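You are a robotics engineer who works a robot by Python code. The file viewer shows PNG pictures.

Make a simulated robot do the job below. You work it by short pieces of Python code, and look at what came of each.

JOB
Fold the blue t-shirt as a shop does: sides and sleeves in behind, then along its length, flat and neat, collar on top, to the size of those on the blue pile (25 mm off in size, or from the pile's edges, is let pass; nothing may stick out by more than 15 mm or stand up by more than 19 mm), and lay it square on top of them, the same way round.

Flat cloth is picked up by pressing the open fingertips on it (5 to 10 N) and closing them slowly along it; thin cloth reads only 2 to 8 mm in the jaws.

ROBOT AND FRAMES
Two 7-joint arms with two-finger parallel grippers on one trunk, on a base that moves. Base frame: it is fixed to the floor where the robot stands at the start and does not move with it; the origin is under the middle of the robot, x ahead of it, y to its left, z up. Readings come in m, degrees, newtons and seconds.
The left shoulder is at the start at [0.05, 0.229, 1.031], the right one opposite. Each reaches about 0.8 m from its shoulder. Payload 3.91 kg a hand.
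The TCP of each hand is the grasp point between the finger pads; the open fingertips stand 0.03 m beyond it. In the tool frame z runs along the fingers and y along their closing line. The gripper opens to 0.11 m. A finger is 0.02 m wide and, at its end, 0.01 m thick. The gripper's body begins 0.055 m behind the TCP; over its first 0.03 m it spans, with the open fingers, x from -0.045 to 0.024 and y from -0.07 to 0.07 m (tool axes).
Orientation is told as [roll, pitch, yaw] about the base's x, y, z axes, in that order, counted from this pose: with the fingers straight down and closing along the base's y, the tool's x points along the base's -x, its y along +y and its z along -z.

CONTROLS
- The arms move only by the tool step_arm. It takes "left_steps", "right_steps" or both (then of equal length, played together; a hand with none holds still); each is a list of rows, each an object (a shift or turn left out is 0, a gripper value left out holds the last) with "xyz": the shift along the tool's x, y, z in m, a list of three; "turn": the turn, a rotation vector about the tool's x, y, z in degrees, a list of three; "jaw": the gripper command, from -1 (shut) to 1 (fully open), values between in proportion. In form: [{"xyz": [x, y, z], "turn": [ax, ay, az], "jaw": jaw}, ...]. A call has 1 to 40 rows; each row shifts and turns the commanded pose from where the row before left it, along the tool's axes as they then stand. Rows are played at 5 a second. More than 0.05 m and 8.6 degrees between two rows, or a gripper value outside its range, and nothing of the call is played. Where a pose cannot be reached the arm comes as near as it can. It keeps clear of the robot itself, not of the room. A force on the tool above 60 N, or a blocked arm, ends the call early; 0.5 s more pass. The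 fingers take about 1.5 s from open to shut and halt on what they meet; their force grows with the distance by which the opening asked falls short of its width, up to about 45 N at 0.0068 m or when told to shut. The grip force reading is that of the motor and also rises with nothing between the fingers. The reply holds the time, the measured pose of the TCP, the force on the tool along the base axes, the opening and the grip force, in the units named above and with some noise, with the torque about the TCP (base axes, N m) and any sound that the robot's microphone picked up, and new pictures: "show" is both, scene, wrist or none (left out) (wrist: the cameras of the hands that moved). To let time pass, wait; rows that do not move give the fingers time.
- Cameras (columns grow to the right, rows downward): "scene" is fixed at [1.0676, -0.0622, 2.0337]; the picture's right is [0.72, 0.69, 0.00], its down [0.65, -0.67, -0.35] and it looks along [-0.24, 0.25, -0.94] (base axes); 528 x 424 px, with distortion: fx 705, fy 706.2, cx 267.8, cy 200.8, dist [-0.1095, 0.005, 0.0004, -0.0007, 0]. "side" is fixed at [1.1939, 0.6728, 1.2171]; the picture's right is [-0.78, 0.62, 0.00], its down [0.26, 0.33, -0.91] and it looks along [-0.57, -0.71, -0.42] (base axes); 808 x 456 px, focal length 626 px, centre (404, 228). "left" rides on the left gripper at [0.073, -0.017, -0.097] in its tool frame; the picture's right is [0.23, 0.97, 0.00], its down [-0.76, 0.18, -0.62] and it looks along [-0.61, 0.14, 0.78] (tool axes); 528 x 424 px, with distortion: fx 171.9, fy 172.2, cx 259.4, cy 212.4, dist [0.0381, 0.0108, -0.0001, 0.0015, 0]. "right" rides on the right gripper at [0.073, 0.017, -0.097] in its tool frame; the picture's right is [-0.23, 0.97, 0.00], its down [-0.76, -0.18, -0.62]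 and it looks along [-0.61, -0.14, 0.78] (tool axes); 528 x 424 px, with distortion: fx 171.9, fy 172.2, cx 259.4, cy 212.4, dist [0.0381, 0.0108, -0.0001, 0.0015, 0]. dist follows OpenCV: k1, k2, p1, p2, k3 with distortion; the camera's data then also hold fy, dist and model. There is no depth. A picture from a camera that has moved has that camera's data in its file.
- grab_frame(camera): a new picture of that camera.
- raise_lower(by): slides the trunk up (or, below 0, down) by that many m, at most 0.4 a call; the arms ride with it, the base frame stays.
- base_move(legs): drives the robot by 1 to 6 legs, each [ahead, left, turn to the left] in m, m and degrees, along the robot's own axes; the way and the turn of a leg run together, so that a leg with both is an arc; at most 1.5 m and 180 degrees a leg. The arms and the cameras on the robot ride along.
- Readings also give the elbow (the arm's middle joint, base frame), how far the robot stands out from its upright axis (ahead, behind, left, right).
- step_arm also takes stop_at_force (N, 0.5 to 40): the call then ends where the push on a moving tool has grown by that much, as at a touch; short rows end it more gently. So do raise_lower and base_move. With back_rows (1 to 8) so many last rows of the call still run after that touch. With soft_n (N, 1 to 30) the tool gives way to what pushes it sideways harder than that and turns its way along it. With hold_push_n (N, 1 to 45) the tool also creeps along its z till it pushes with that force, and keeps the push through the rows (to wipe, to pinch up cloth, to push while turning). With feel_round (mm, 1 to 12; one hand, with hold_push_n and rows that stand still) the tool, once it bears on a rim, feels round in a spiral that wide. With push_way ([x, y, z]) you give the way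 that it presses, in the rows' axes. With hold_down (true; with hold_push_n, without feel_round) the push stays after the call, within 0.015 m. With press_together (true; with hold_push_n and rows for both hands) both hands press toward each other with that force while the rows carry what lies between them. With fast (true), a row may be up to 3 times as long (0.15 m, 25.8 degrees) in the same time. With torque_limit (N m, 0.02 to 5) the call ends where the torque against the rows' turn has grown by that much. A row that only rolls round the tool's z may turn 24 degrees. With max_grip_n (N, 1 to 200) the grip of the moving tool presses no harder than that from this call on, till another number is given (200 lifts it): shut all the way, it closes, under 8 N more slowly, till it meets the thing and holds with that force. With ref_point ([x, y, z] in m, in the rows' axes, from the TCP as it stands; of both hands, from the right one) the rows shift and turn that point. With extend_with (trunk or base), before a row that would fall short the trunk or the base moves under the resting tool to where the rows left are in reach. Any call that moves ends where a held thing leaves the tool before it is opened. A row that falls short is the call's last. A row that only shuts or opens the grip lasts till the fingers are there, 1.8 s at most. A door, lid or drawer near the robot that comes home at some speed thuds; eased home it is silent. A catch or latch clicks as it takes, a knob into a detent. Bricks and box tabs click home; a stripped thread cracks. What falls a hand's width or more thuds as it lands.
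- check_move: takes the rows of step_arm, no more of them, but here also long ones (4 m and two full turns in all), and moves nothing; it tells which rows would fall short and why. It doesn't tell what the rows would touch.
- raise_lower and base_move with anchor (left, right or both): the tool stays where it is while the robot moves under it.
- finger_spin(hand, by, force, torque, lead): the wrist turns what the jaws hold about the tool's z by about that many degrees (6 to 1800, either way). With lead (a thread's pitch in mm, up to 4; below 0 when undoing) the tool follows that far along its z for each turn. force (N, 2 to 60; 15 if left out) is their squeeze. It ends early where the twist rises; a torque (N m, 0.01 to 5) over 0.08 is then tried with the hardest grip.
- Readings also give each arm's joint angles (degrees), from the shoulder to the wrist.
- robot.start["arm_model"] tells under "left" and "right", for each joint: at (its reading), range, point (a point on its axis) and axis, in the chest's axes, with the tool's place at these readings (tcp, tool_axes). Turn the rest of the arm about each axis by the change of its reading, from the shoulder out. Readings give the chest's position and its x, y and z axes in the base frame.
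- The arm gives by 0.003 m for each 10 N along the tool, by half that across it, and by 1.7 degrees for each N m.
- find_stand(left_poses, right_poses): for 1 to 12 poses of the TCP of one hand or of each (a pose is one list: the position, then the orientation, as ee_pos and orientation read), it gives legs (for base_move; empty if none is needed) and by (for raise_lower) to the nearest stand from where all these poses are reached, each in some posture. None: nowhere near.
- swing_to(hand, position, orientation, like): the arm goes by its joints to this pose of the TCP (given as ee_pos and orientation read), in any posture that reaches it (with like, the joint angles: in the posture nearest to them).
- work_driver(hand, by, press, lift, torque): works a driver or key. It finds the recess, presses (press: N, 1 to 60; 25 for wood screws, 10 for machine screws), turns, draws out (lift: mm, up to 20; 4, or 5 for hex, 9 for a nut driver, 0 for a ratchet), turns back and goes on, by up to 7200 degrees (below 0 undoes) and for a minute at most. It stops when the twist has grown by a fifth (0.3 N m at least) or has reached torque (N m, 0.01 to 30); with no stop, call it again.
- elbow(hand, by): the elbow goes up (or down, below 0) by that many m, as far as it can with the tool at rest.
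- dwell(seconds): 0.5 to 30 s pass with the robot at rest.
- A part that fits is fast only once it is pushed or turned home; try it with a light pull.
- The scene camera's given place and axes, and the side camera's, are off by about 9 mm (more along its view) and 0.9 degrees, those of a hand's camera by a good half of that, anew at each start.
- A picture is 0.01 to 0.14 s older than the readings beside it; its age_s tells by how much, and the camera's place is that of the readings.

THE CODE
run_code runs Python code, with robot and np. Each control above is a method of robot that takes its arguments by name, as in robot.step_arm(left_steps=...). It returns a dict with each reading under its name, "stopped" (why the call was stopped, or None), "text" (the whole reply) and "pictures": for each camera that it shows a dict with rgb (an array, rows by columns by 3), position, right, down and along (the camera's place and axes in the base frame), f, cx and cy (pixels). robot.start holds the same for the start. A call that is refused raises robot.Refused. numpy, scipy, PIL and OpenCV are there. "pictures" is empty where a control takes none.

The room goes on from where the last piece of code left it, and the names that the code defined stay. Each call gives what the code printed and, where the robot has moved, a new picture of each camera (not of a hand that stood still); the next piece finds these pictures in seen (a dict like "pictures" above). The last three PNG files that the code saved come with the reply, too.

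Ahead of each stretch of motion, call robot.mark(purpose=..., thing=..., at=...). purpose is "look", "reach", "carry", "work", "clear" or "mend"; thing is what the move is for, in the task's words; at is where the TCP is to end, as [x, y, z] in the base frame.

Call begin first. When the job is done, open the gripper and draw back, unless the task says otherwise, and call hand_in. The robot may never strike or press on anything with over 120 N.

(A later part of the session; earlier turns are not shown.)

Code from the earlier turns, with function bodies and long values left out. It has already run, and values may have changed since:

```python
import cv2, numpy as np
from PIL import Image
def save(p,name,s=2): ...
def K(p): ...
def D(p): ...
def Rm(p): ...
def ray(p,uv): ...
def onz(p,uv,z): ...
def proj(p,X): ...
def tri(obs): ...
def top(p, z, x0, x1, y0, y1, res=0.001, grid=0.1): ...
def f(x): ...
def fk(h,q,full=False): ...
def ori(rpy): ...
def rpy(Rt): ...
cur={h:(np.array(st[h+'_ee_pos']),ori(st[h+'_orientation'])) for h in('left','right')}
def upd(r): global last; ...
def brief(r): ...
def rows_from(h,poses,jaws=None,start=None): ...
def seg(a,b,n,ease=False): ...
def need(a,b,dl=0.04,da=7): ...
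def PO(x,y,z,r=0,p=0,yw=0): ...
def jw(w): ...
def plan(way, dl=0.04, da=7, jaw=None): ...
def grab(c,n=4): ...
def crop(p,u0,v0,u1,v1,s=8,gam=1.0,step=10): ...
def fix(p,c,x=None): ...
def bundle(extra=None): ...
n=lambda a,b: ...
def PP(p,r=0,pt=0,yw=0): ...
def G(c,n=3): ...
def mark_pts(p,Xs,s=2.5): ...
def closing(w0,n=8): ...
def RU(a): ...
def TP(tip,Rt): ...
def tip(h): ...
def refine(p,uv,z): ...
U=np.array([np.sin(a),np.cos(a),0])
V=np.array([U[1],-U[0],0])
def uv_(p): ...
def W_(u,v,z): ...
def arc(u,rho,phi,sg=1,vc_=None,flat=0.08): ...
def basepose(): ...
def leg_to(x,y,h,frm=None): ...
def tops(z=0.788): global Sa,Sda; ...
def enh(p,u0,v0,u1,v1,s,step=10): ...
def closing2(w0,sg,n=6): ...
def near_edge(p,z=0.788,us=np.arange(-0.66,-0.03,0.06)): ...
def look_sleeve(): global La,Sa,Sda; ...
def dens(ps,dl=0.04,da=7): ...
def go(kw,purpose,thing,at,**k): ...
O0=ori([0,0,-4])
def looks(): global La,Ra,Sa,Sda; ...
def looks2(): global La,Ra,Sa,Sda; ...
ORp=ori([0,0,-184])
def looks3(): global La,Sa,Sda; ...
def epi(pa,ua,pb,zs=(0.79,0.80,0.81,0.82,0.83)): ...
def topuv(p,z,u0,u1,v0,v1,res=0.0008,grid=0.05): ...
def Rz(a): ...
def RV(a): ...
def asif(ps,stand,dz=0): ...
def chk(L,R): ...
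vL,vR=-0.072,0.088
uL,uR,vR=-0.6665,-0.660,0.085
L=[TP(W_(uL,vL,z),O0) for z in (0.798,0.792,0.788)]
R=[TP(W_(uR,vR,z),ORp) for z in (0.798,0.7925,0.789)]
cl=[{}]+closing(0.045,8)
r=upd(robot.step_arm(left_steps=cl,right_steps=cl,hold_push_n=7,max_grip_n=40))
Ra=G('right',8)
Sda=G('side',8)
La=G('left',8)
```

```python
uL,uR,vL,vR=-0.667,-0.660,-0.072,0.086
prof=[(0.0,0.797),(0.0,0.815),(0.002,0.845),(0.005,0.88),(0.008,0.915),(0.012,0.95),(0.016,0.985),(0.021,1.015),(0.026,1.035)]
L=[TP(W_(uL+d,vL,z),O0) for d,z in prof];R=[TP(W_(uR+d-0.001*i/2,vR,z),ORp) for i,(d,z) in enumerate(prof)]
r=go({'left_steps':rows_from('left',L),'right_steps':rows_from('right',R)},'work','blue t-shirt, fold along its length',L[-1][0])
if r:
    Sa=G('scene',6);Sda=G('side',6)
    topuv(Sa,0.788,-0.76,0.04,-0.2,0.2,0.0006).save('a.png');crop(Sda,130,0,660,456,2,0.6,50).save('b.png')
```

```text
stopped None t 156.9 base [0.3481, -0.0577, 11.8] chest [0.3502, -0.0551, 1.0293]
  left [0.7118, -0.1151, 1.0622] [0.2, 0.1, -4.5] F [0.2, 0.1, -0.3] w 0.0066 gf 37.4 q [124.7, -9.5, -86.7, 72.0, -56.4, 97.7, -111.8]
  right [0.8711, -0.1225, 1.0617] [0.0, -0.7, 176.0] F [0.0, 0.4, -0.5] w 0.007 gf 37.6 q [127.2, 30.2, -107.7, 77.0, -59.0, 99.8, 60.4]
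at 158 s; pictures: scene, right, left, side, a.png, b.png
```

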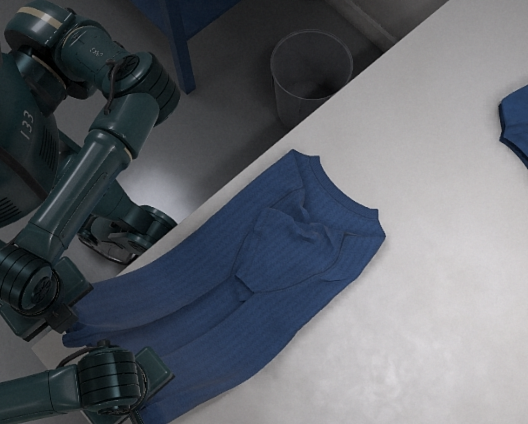

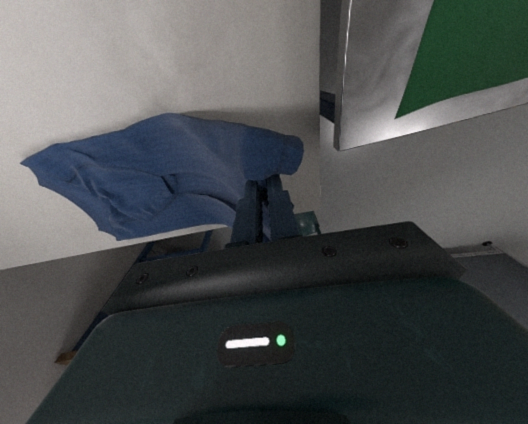

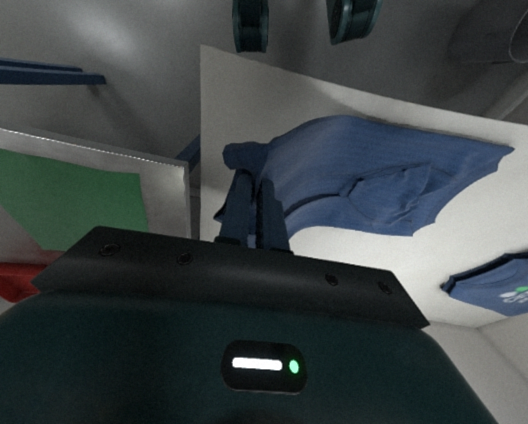

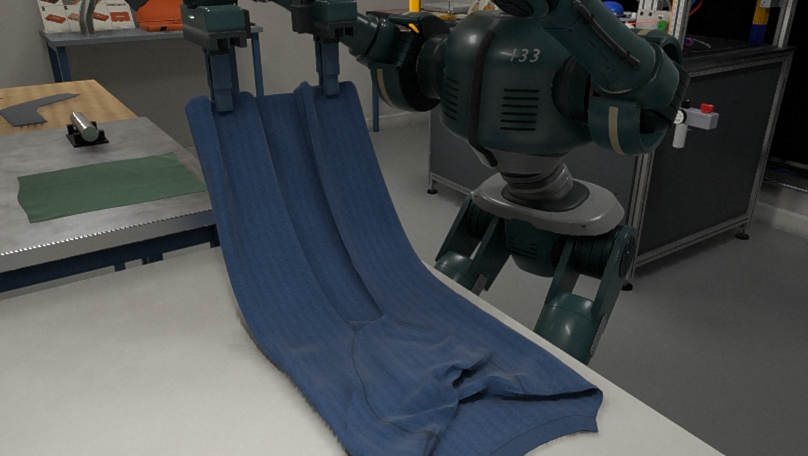

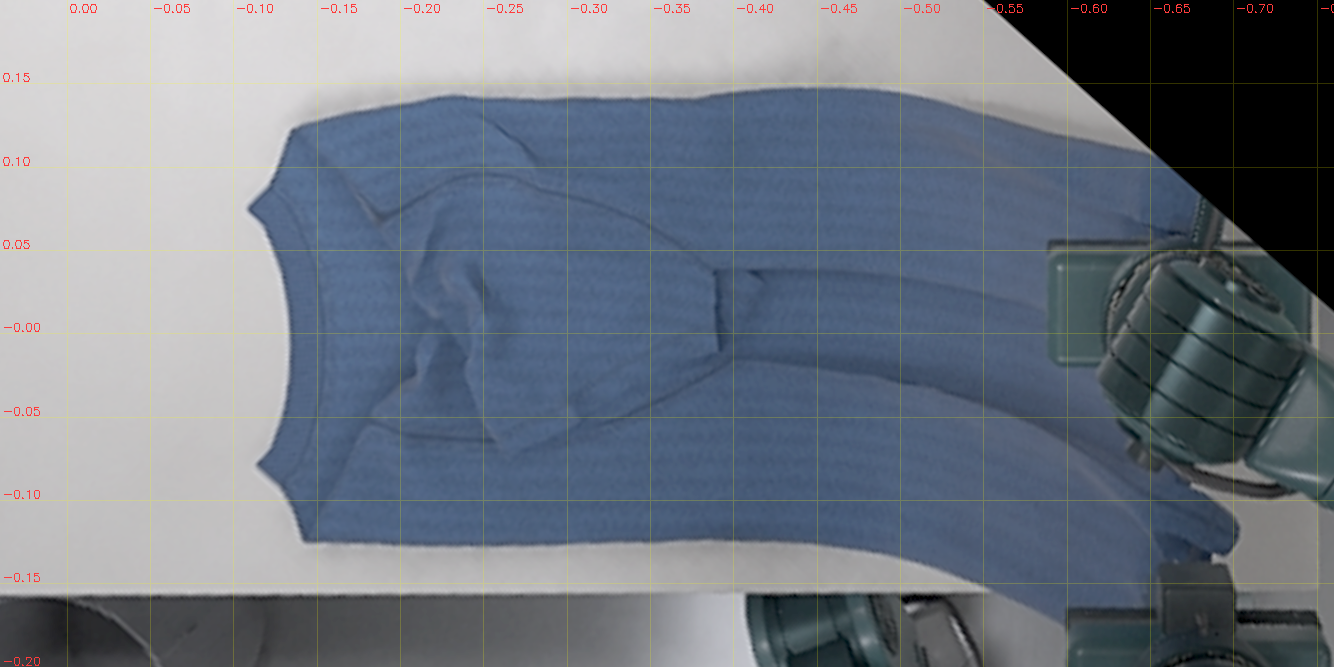

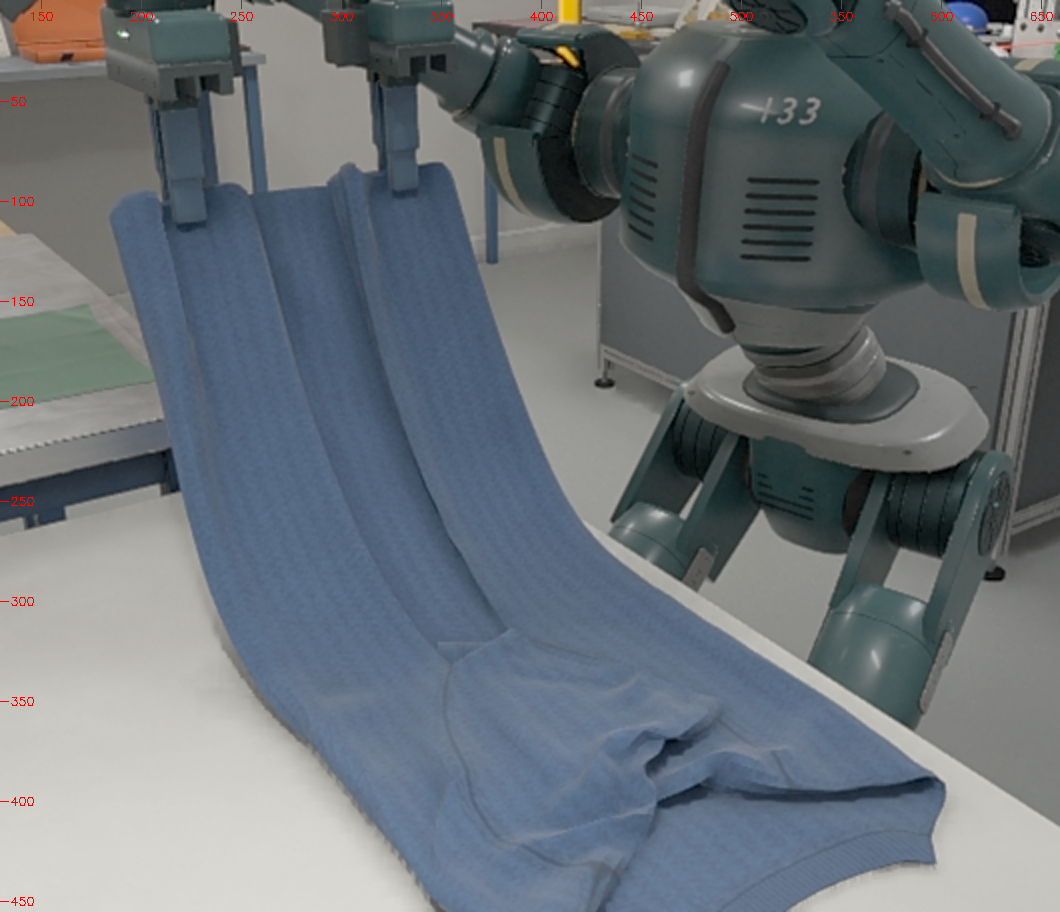

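```python
b=basepose();d=0.252*U-0.003*V
lg=leg_to(b[0]+d[0],b[1]+d[1],b[2]);print(lg)
robot.mark(purpose='work',thing='blue t-shirt, fold along its length',at=[float(v) for v in cur['left'][0]+d])
r=upd(robot.base_move(legs=[lg]));brief(r)
print(uv_(tip('left')),uv_(tip('right')))
Sa=G('scene',6);Sda=G('side',6)
topuv(Sa,0.788,-0.76,0.04,-0.2,0.2,0.0006).save('a.png');crop(Sda,130,0,660,456,2,0.6,50).save('b.png')
```

```text
[0.06697193604505171, 0.2429562919176565, 0.0]
stopped None t 160.4 base [0.3638, 0.1952, 11.8] chest [0.3633, 0.1989, 1.0294]
  left [0.7254, 0.139, 1.0611] [0.3, 0.1, -4.5] F [0.6, 0.8, -0.2] w 0.006 gf 40.4 q [124.6, -9.5, -86.8, 72.1, -56.5, 97.6, -111.7]
  right [0.8849, 0.1302, 1.0616] [0.0, -0.7, 175.8] F [0.2, 0.1, -0.3] w 0.0069 gf 38.1 q [127.2, 30.3, -107.8, 76.9, -59.1, 99.8, 60.4]
[-0.3867 -0.0754  1.0311] [-0.3845  0.084   1.0316]
at 162 s; pictures: scene, right, left, side, a.png, b.png
```

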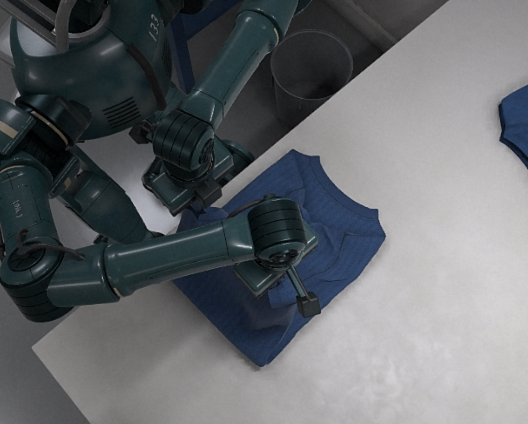

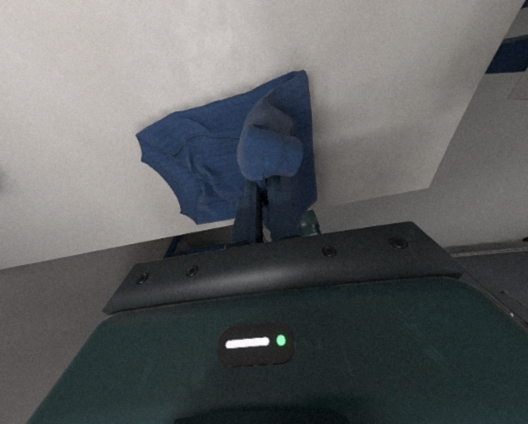

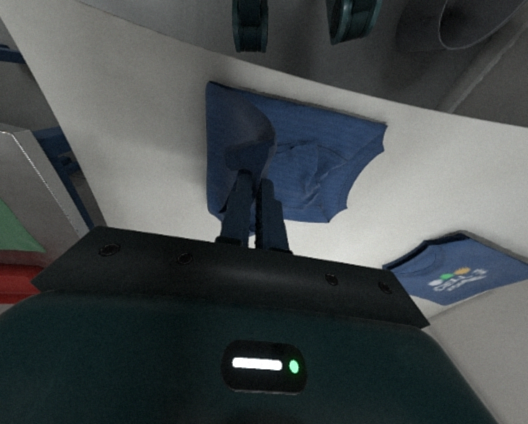

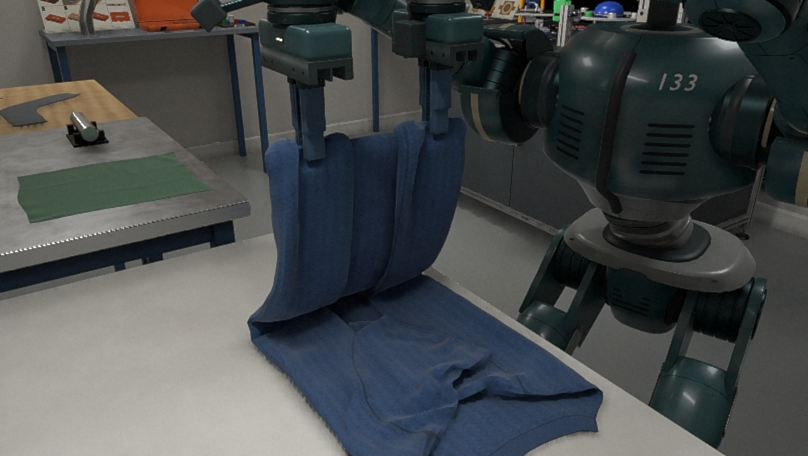

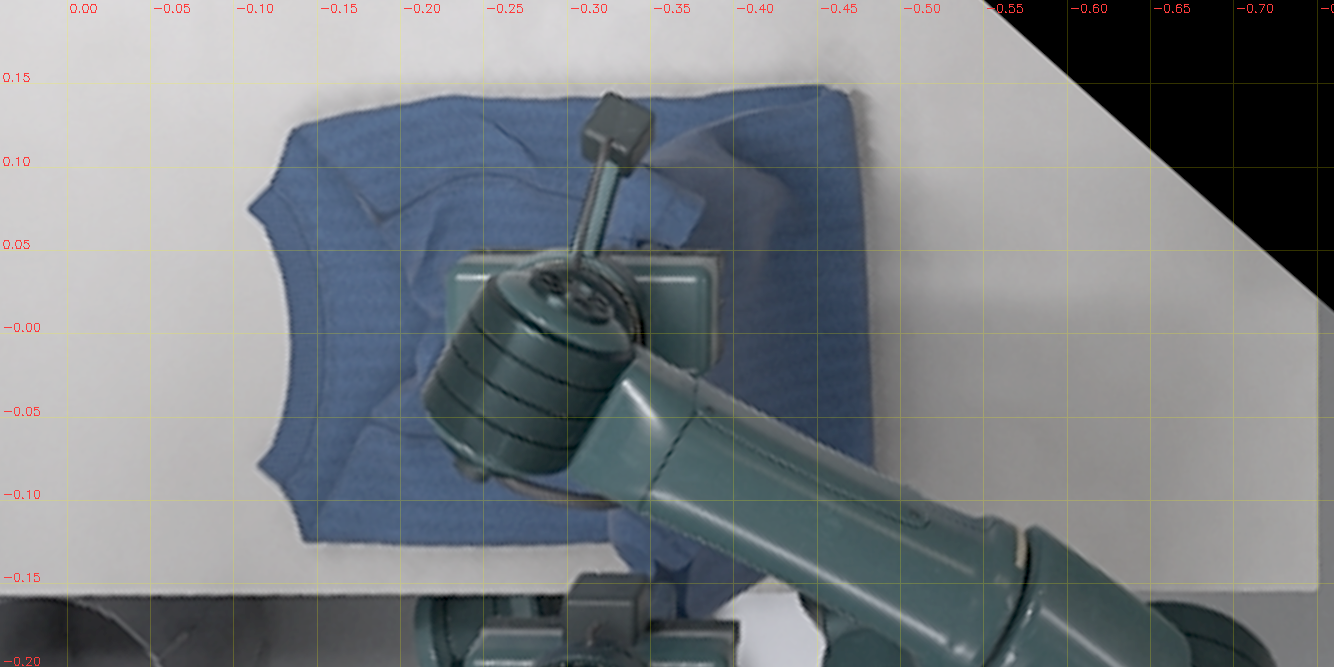

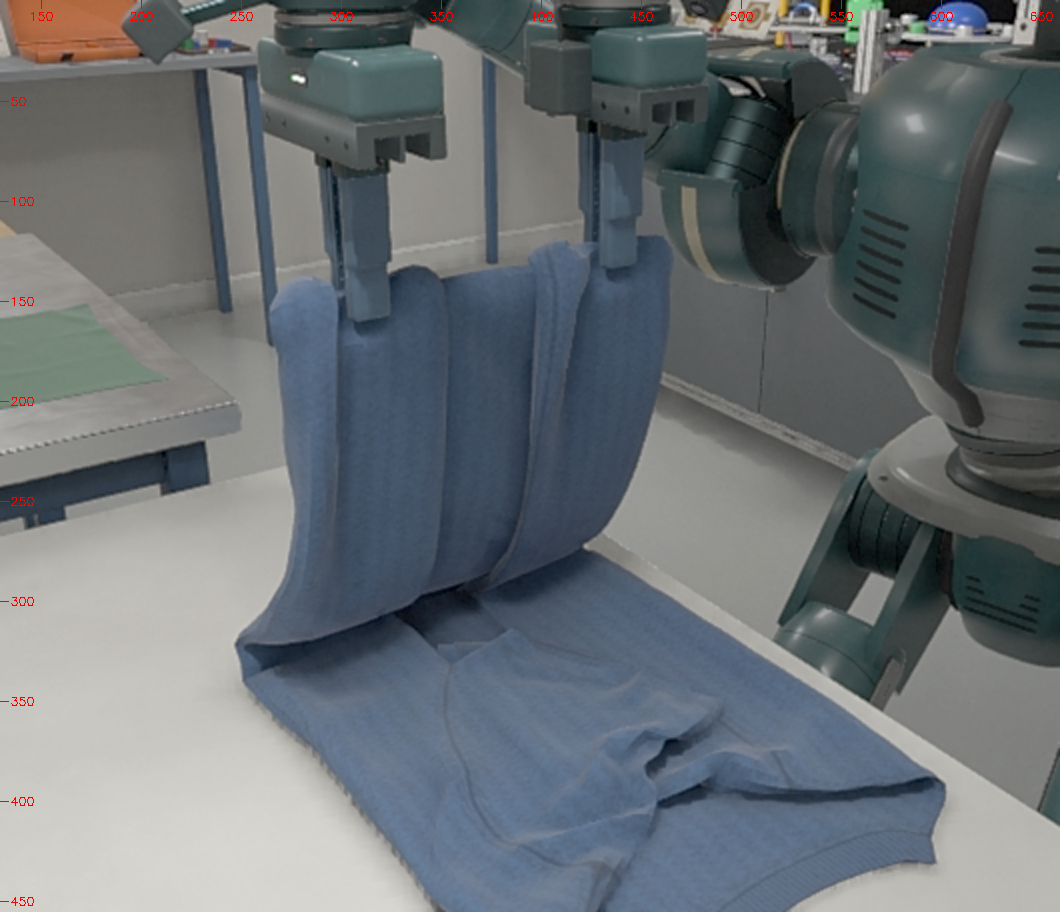

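```python
vL,vR=-0.078,0.081
Bp=(0.41,0.30,20)
def hem(prof):
    return [TP(W_(u,vL,z),RV(-a)@O0) for u,z,a in prof],[TP(W_(u-0.002,vR,z),RV(-a)@ORp) for u,z,a in prof]
p1=[(-0.368,1.018,4),(-0.345,0.999,9),(-0.322,0.976,14),(-0.30,0.951,18),(-0.28,0.925,22)]
p2=[(-0.26,0.896,27),(-0.242,0.868,32),(-0.227,0.842,36),(-0.216,0.822,39),(-0.21,0.811,40)]
L1,R1=hem(p1);L2,R2=hem(p2)
rp=lambda v,O:[TP(W_(-0.17,v,0.85),O),TP(W_(-0.15,v,0.79),O),TP(W_(-0.25,v,1.0),O)]
print(chk(L1+asif(L1[-1:]+L2+rp(-0.09,O0),Bp),R1+asif(R1[-1:]+R2+rp(0.09,ORp),Bp)))
```

```text
every row is in reach
at 162 s; pictures: scene, side
```

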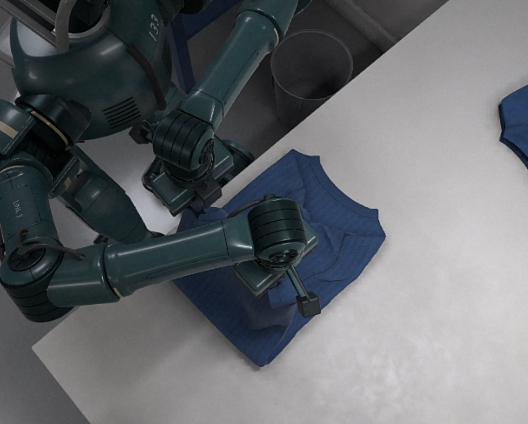

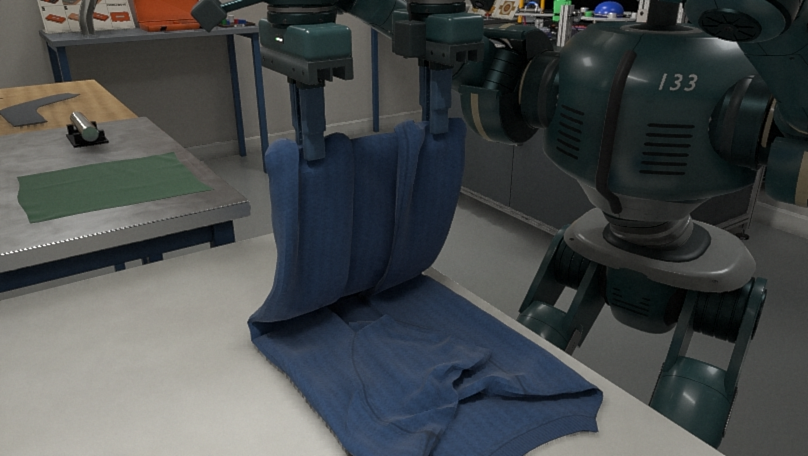

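```python
r=go({'left_steps':rows_from('left',L1),'right_steps':rows_from('right',R1)},'work','blue t-shirt, fold along its length',L1[-1][0])
if r:
    r=upd(robot.base_move(legs=[leg_to(*Bp)],anchor='both'));brief(r)
    print(uv_(tip('left')),uv_(tip('right')))
    Sa=G('scene',6);Sda=G('side',6);La=G('left',6);Ra=G('right',6)
    topuv(Sa,0.80,-0.6,-0.05,-0.2,0.2,0.0005).save('a.png');crop(Sda,220,150,660,456,3,0.6,50).save('b.png')
    Image.fromarray(np.hstack([np.array(crop(La,120,40,400,250,3,0.55,20)),np.array(crop(Ra,140,40,400,250,3,0.5,20))])).save('c.png')
```

```text
stopped None t 163.8 base [0.3638, 0.1955, 11.8] chest [0.3631, 0.1988, 1.0299]
  left [0.7306, 0.2569, 0.9532] [-21.8, 0.0, -4.2] F [0.1, 0.0, 0.2] w 0.0055 gf 38.7 q [105.5, 24.9, -89.1, 106.1, -65.2, 73.3, -115.5]
  right [0.8894, 0.2437, 0.9533] [21.9, 0.0, 176.2] F [-0.3, 0.1, 0.0] w 0.0069 gf 37.2 q [114.3, 0.7, -115.3, 57.6, -65.4, 103.9, 64.7]
stopped None t 166.7 base [0.41, 0.3043, 20.2] chest [0.4106, 0.3022, 1.0296]
  left [0.7311, 0.2595, 0.9532] [-22.0, -0.2, -3.7] F [0.1, 0.0, 0.3] w 0.0055 gf 37.8 q [107.8, 0.9, -87.5, 100.1, -66.5, 68.2, -105.4]
  right [0.8898, 0.2471, 0.9526] [22.0, 0.0, 176.2] F [-0.4, 0.4, 0.0] w 0.0069 gf 37.3 q [126.0, 32.9, -120.2, 98.5, -65.7, 99.9, 78.6]
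[-0.2775 -0.0779  0.9254] [-0.2788  0.0811  0.9248]
at 168 s; pictures: scene, right, left, side, a.png, b.png, c.png
```

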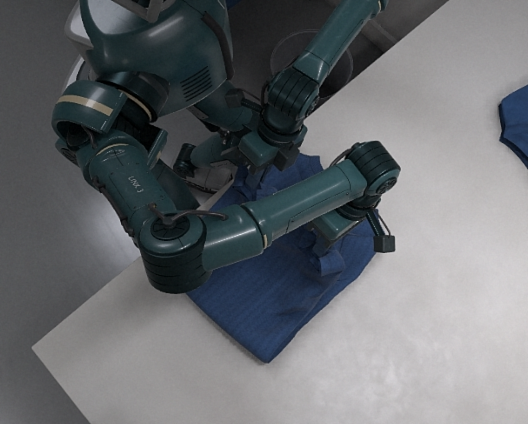

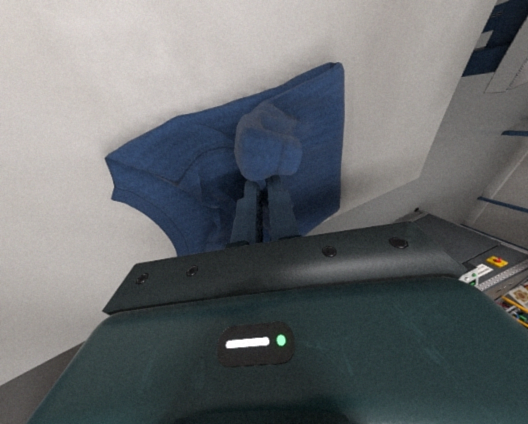

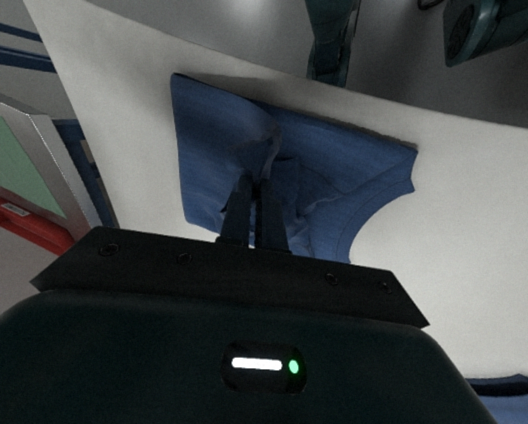

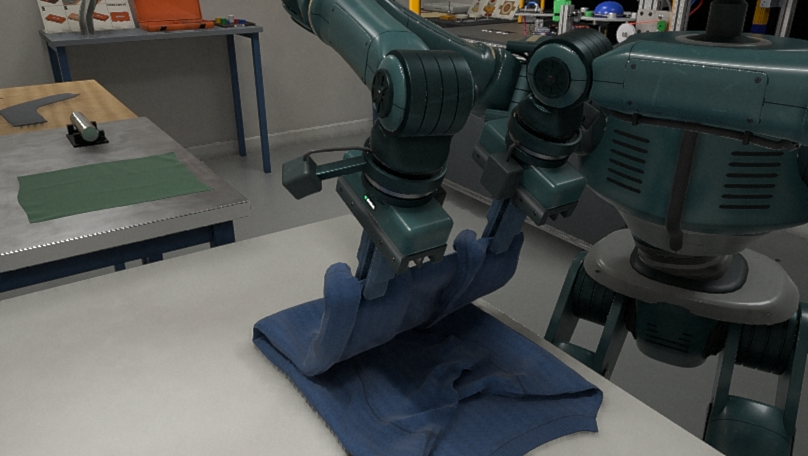

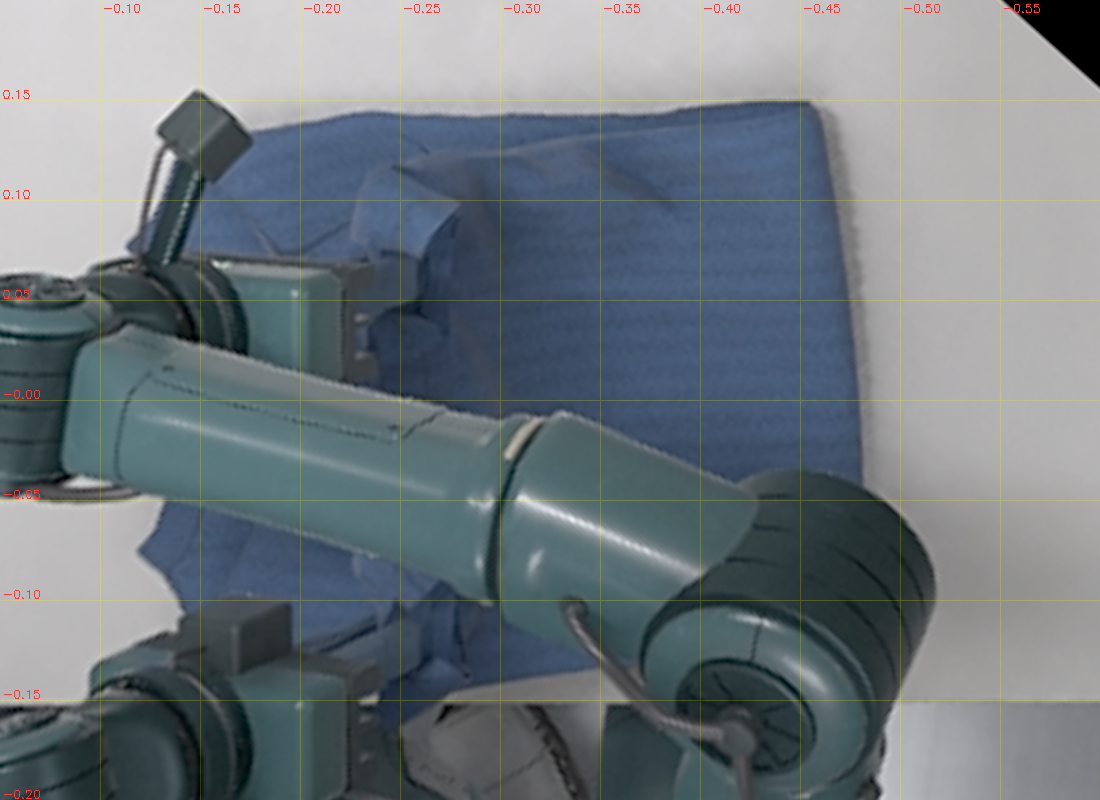

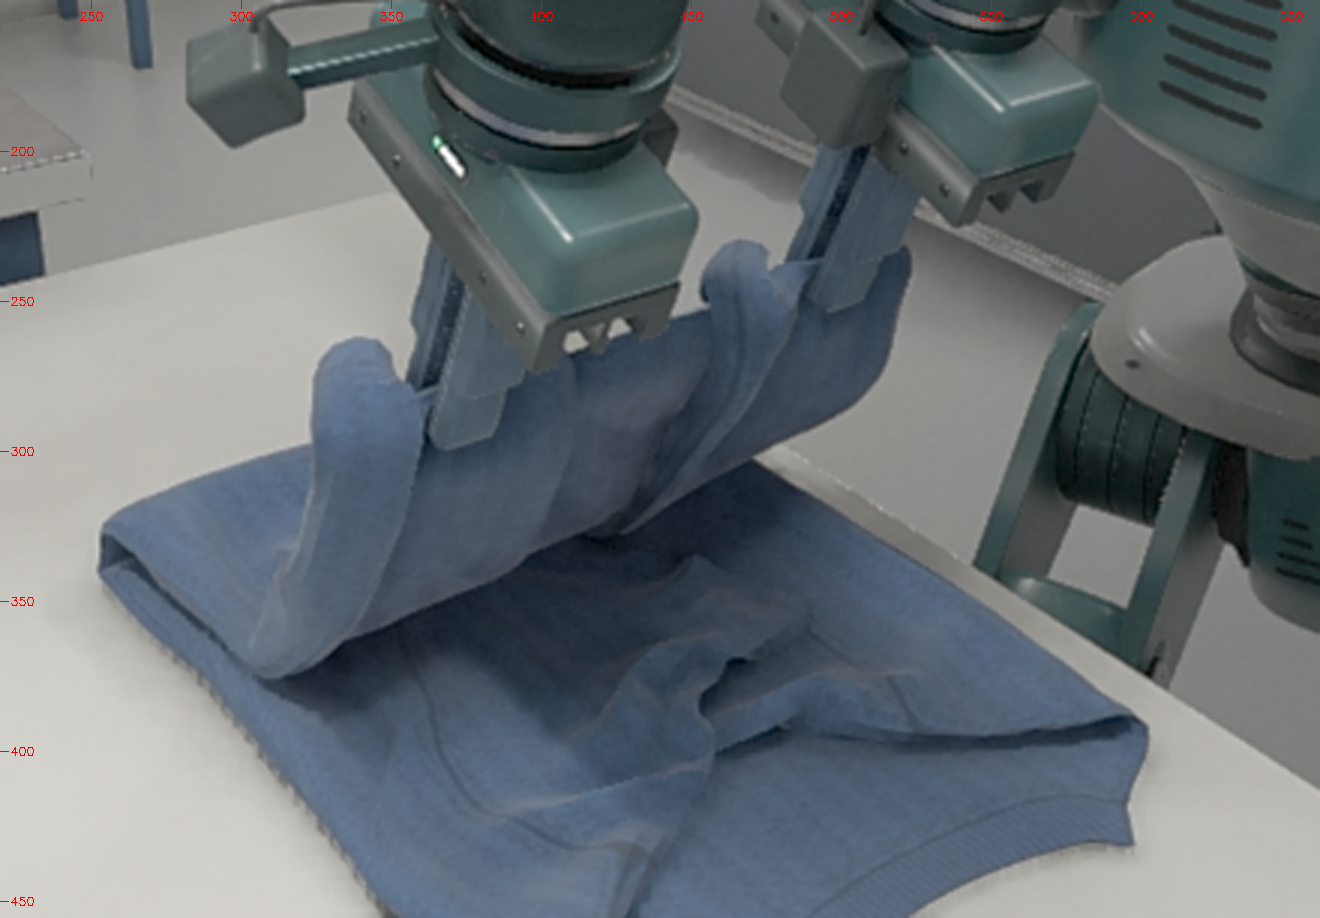

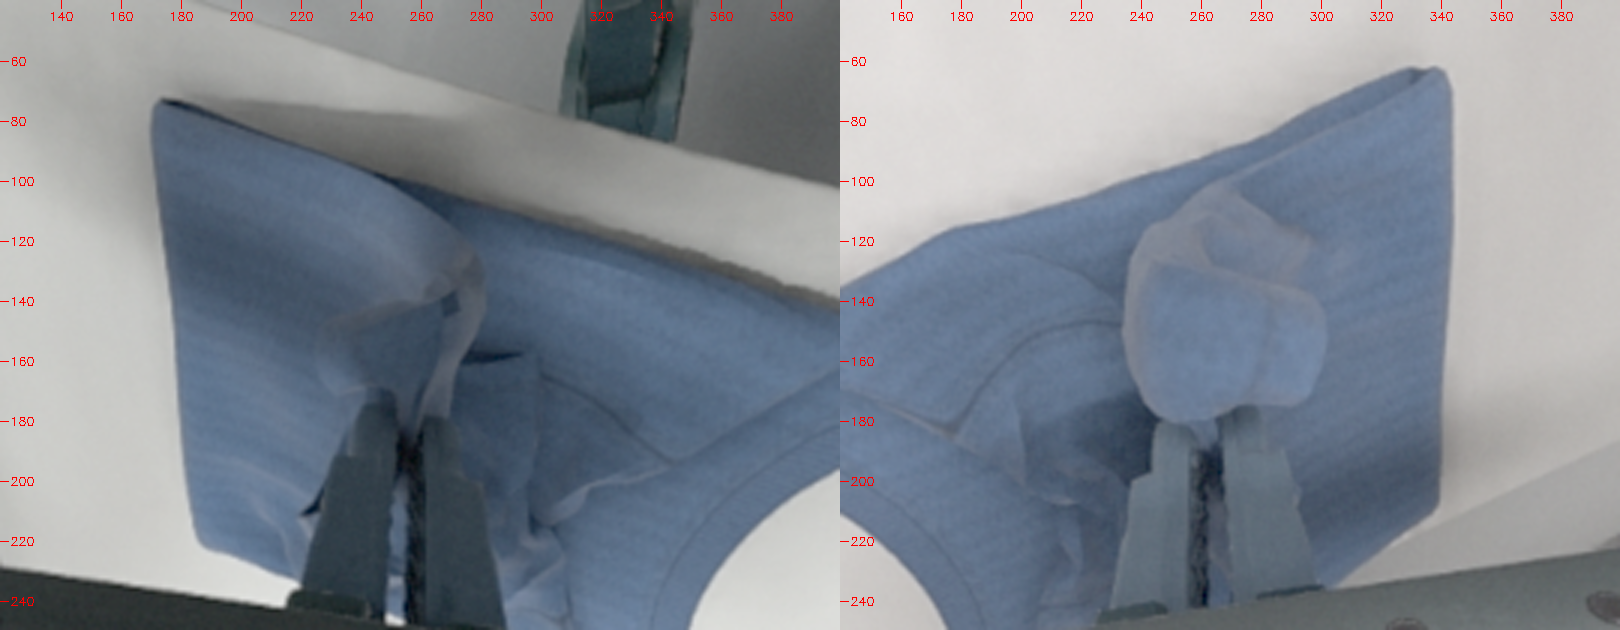

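```python
p2=[(-0.259,0.897,27),(-0.241,0.869,32),(-0.226,0.843,36),(-0.215,0.823,39),(-0.209,0.812,40)]
vL,vR=-0.079,0.083
L2,R2=hem(p2)
r=go({'left_steps':rows_from('left',L2),'right_steps':rows_from('right',R2)},'work','blue t-shirt, fold along its length',L2[-1][0])
def look4(u0=-0.55,u1=-0.05,z=0.80):
    global Sa,Sda,La,Ra
    Sa=G('scene',6);Sda=G('side',6);La=G('left',8);Ra=G('right',8)
    topuv(Sa,z,u0,u1,-0.2,0.2,0.0005).save('a.png');crop(Sda,230,220,650,456,3,0.6,50).save('b.png')
    Image.fromarray(np.hstack([np.array(crop(La,120,20,400,260,3,0.55,20)),np.array(crop(Ra,120,20,400,260,3,0.5,20))])).save('c.png')
    print(uv_(tip('left')),uv_(tip('right')))
look4()
```

```text
stopped None t 173.0 base [0.41, 0.3044, 20.2] chest [0.4108, 0.3023, 1.0298]
  left [0.7354, 0.3361, 0.8344] [-39.9, 0.0, -4.1] F [0.3, -0.5, 0.5] w 0.0052 gf 37.0 q [85.6, 22.5, -94.7, 111.5, -75.6, 50.2, -123.2]
  right [0.8973, 0.3232, 0.8349] [40.0, -0.1, 175.8] F [-0.7, -0.1, 0.2] w 0.0064 gf 40.8 q [106.7, 7.6, -126.1, 76.1, -69.0, 102.8, 81.6]
[-0.2088 -0.0792  0.8114] [-0.2104  0.0832  0.8119]
at 173 s; pictures: scene, right, left, side, a.png, b.png, c.png
```

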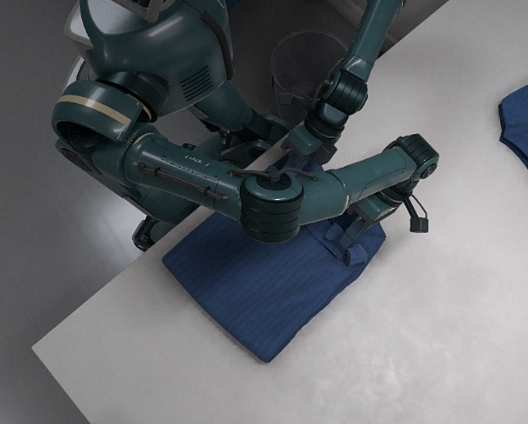

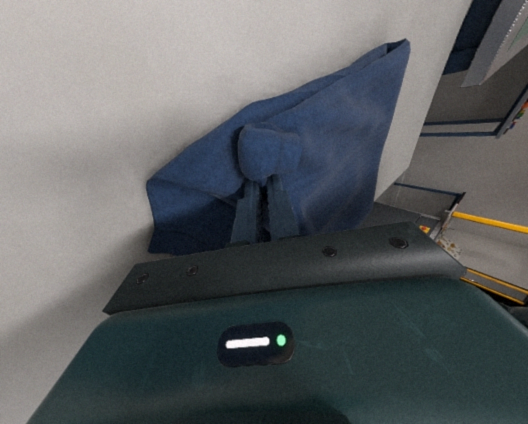

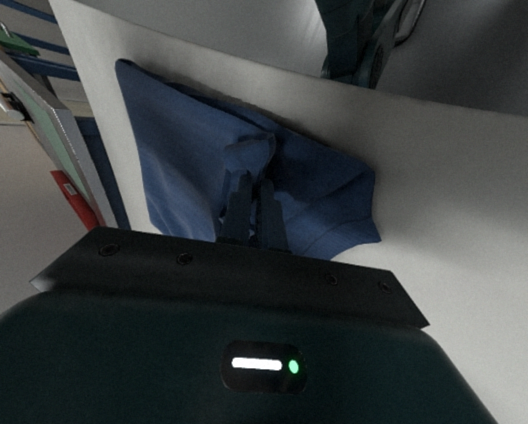

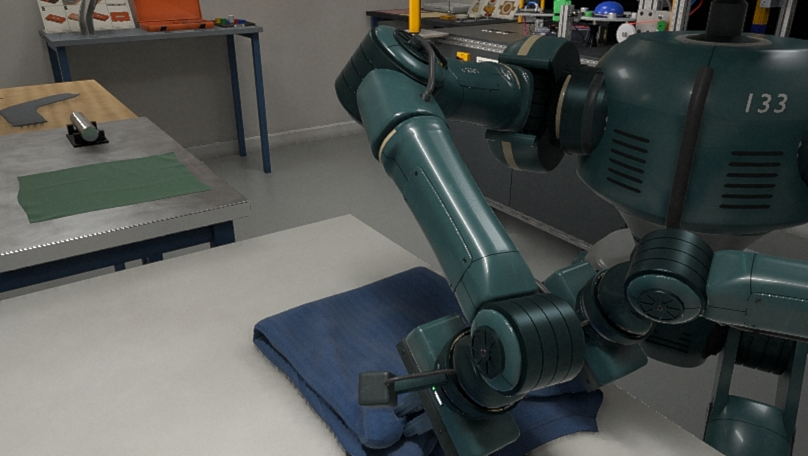

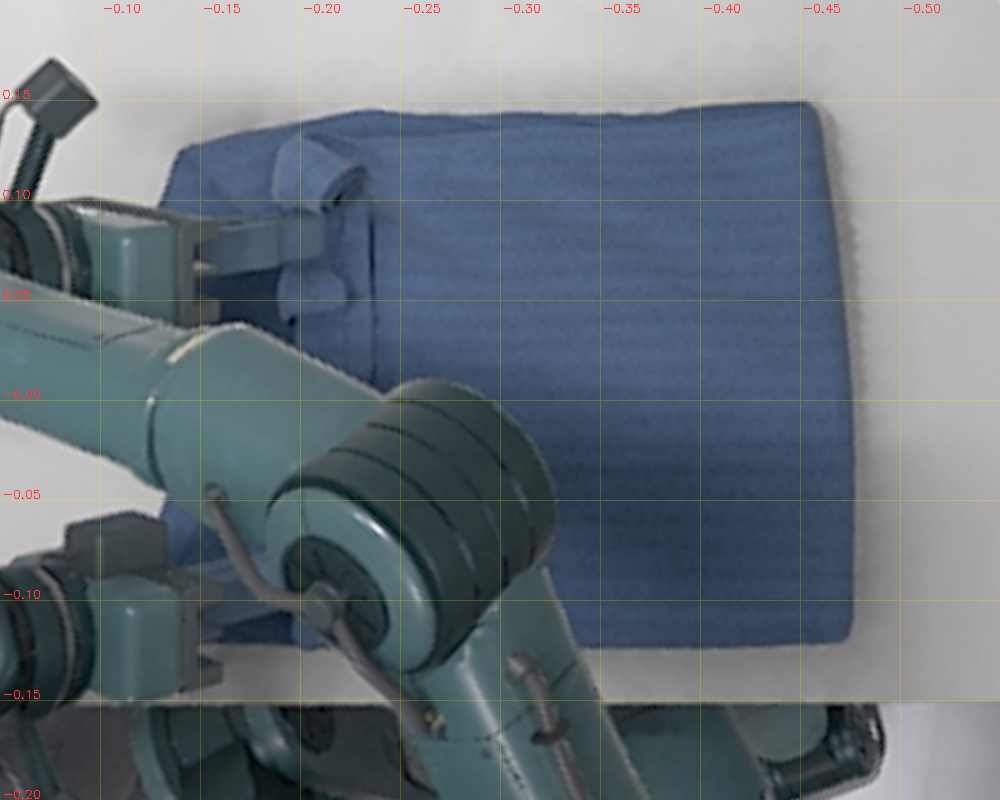

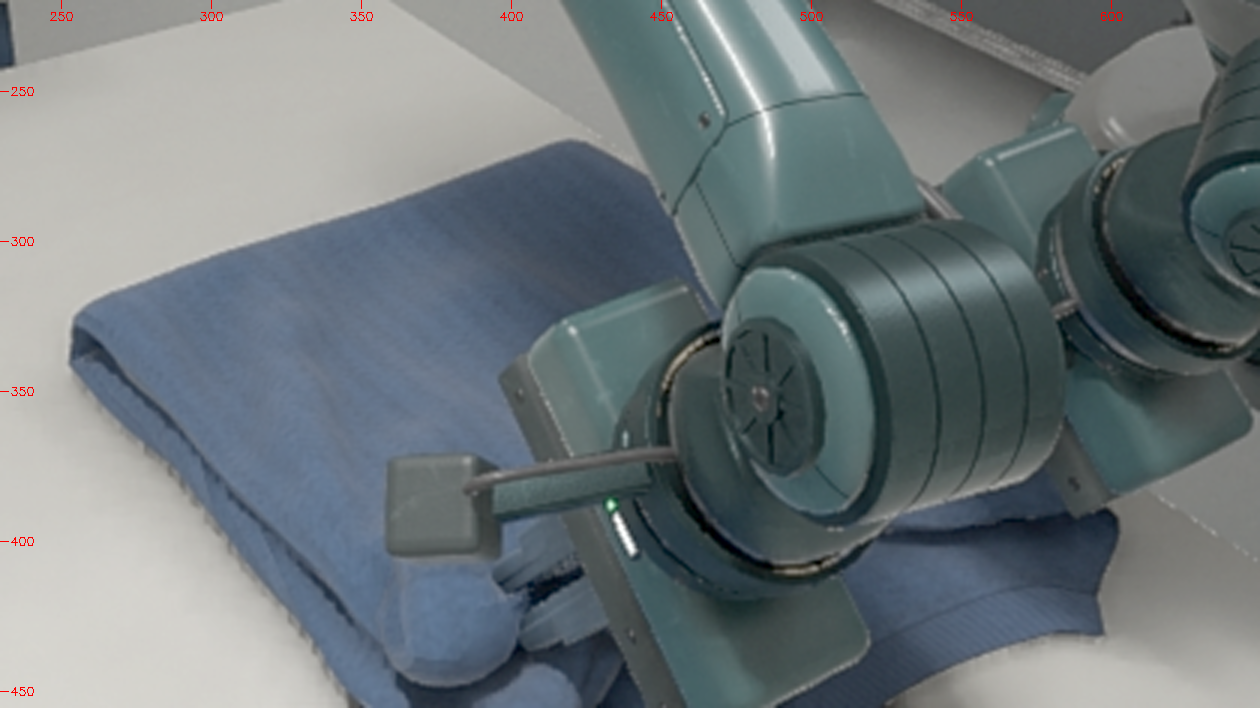

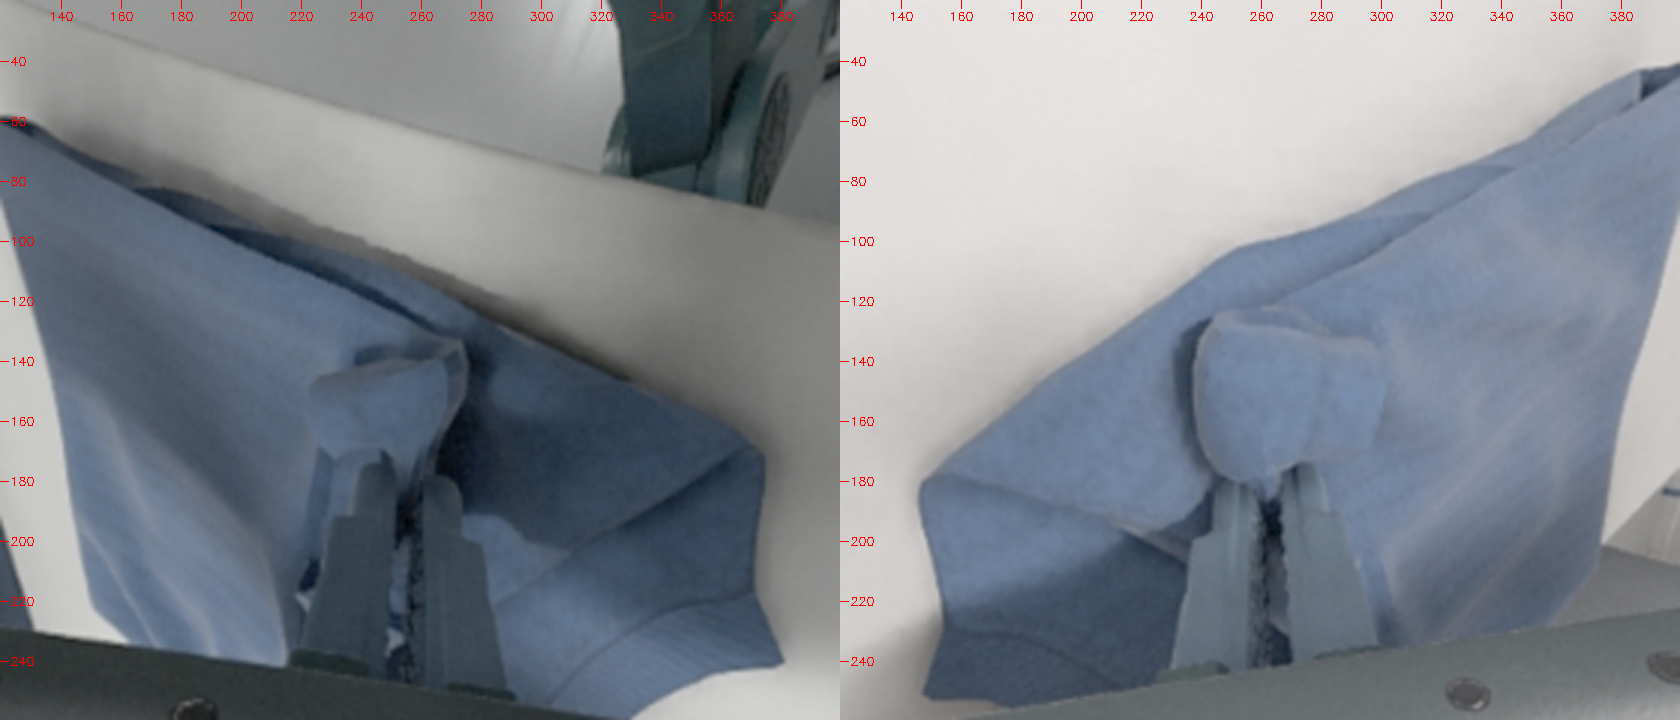

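```python
pr=[(-0.2085,0.813,40,0.013),(-0.207,0.816,40,0.02),(-0.198,0.826,38,0.024),(-0.189,0.84,33,0.024),(-0.19,0.853,26,0.02),(-0.208,0.86,19,0.012),(-0.23,0.858,12,0.004),(-0.25,0.85,5,0.0),(-0.26,0.838,0,0.0)]
L=[TP(W_(u,vL,z),RV(-a)@O0) for u,z,a,w in pr];R=[TP(W_(u-0.001,vR,z),RV(-a)@ORp) for u,z,a,w in pr]
J=[jw(w) for u,z,a,w in pr]
r=go({'left_steps':rows_from('left',L,J),'right_steps':rows_from('right',R,J)},'work','blue t-shirt hem',L[-1][0])
look4()
```

```text
stopped None t 175.4 base [0.41, 0.3044, 20.2] chest [0.4107, 0.3025, 1.0306]
  left [0.7311, 0.2659, 0.8689] [-0.1, 0.0, -3.9] F [0.1, -0.1, 0.0] w 0.0 gf 29.2 q [108.6, -12.0, -98.8, 94.3, -72.2, 76.5, -101.3]
  right [0.892, 0.2537, 0.868] [0.2, 0.2, 176.4] F [-0.1, 0.6, 0.3] w 0.0 gf 7.9 q [117.3, 46.7, -119.3, 109.3, -75.3, 76.3, 79.9]
[-0.26   -0.0785  0.8389] [-0.261   0.0829  0.838 ]
at 175 s; pictures: scene, right, left, side, a.png, b.png, c.png
```

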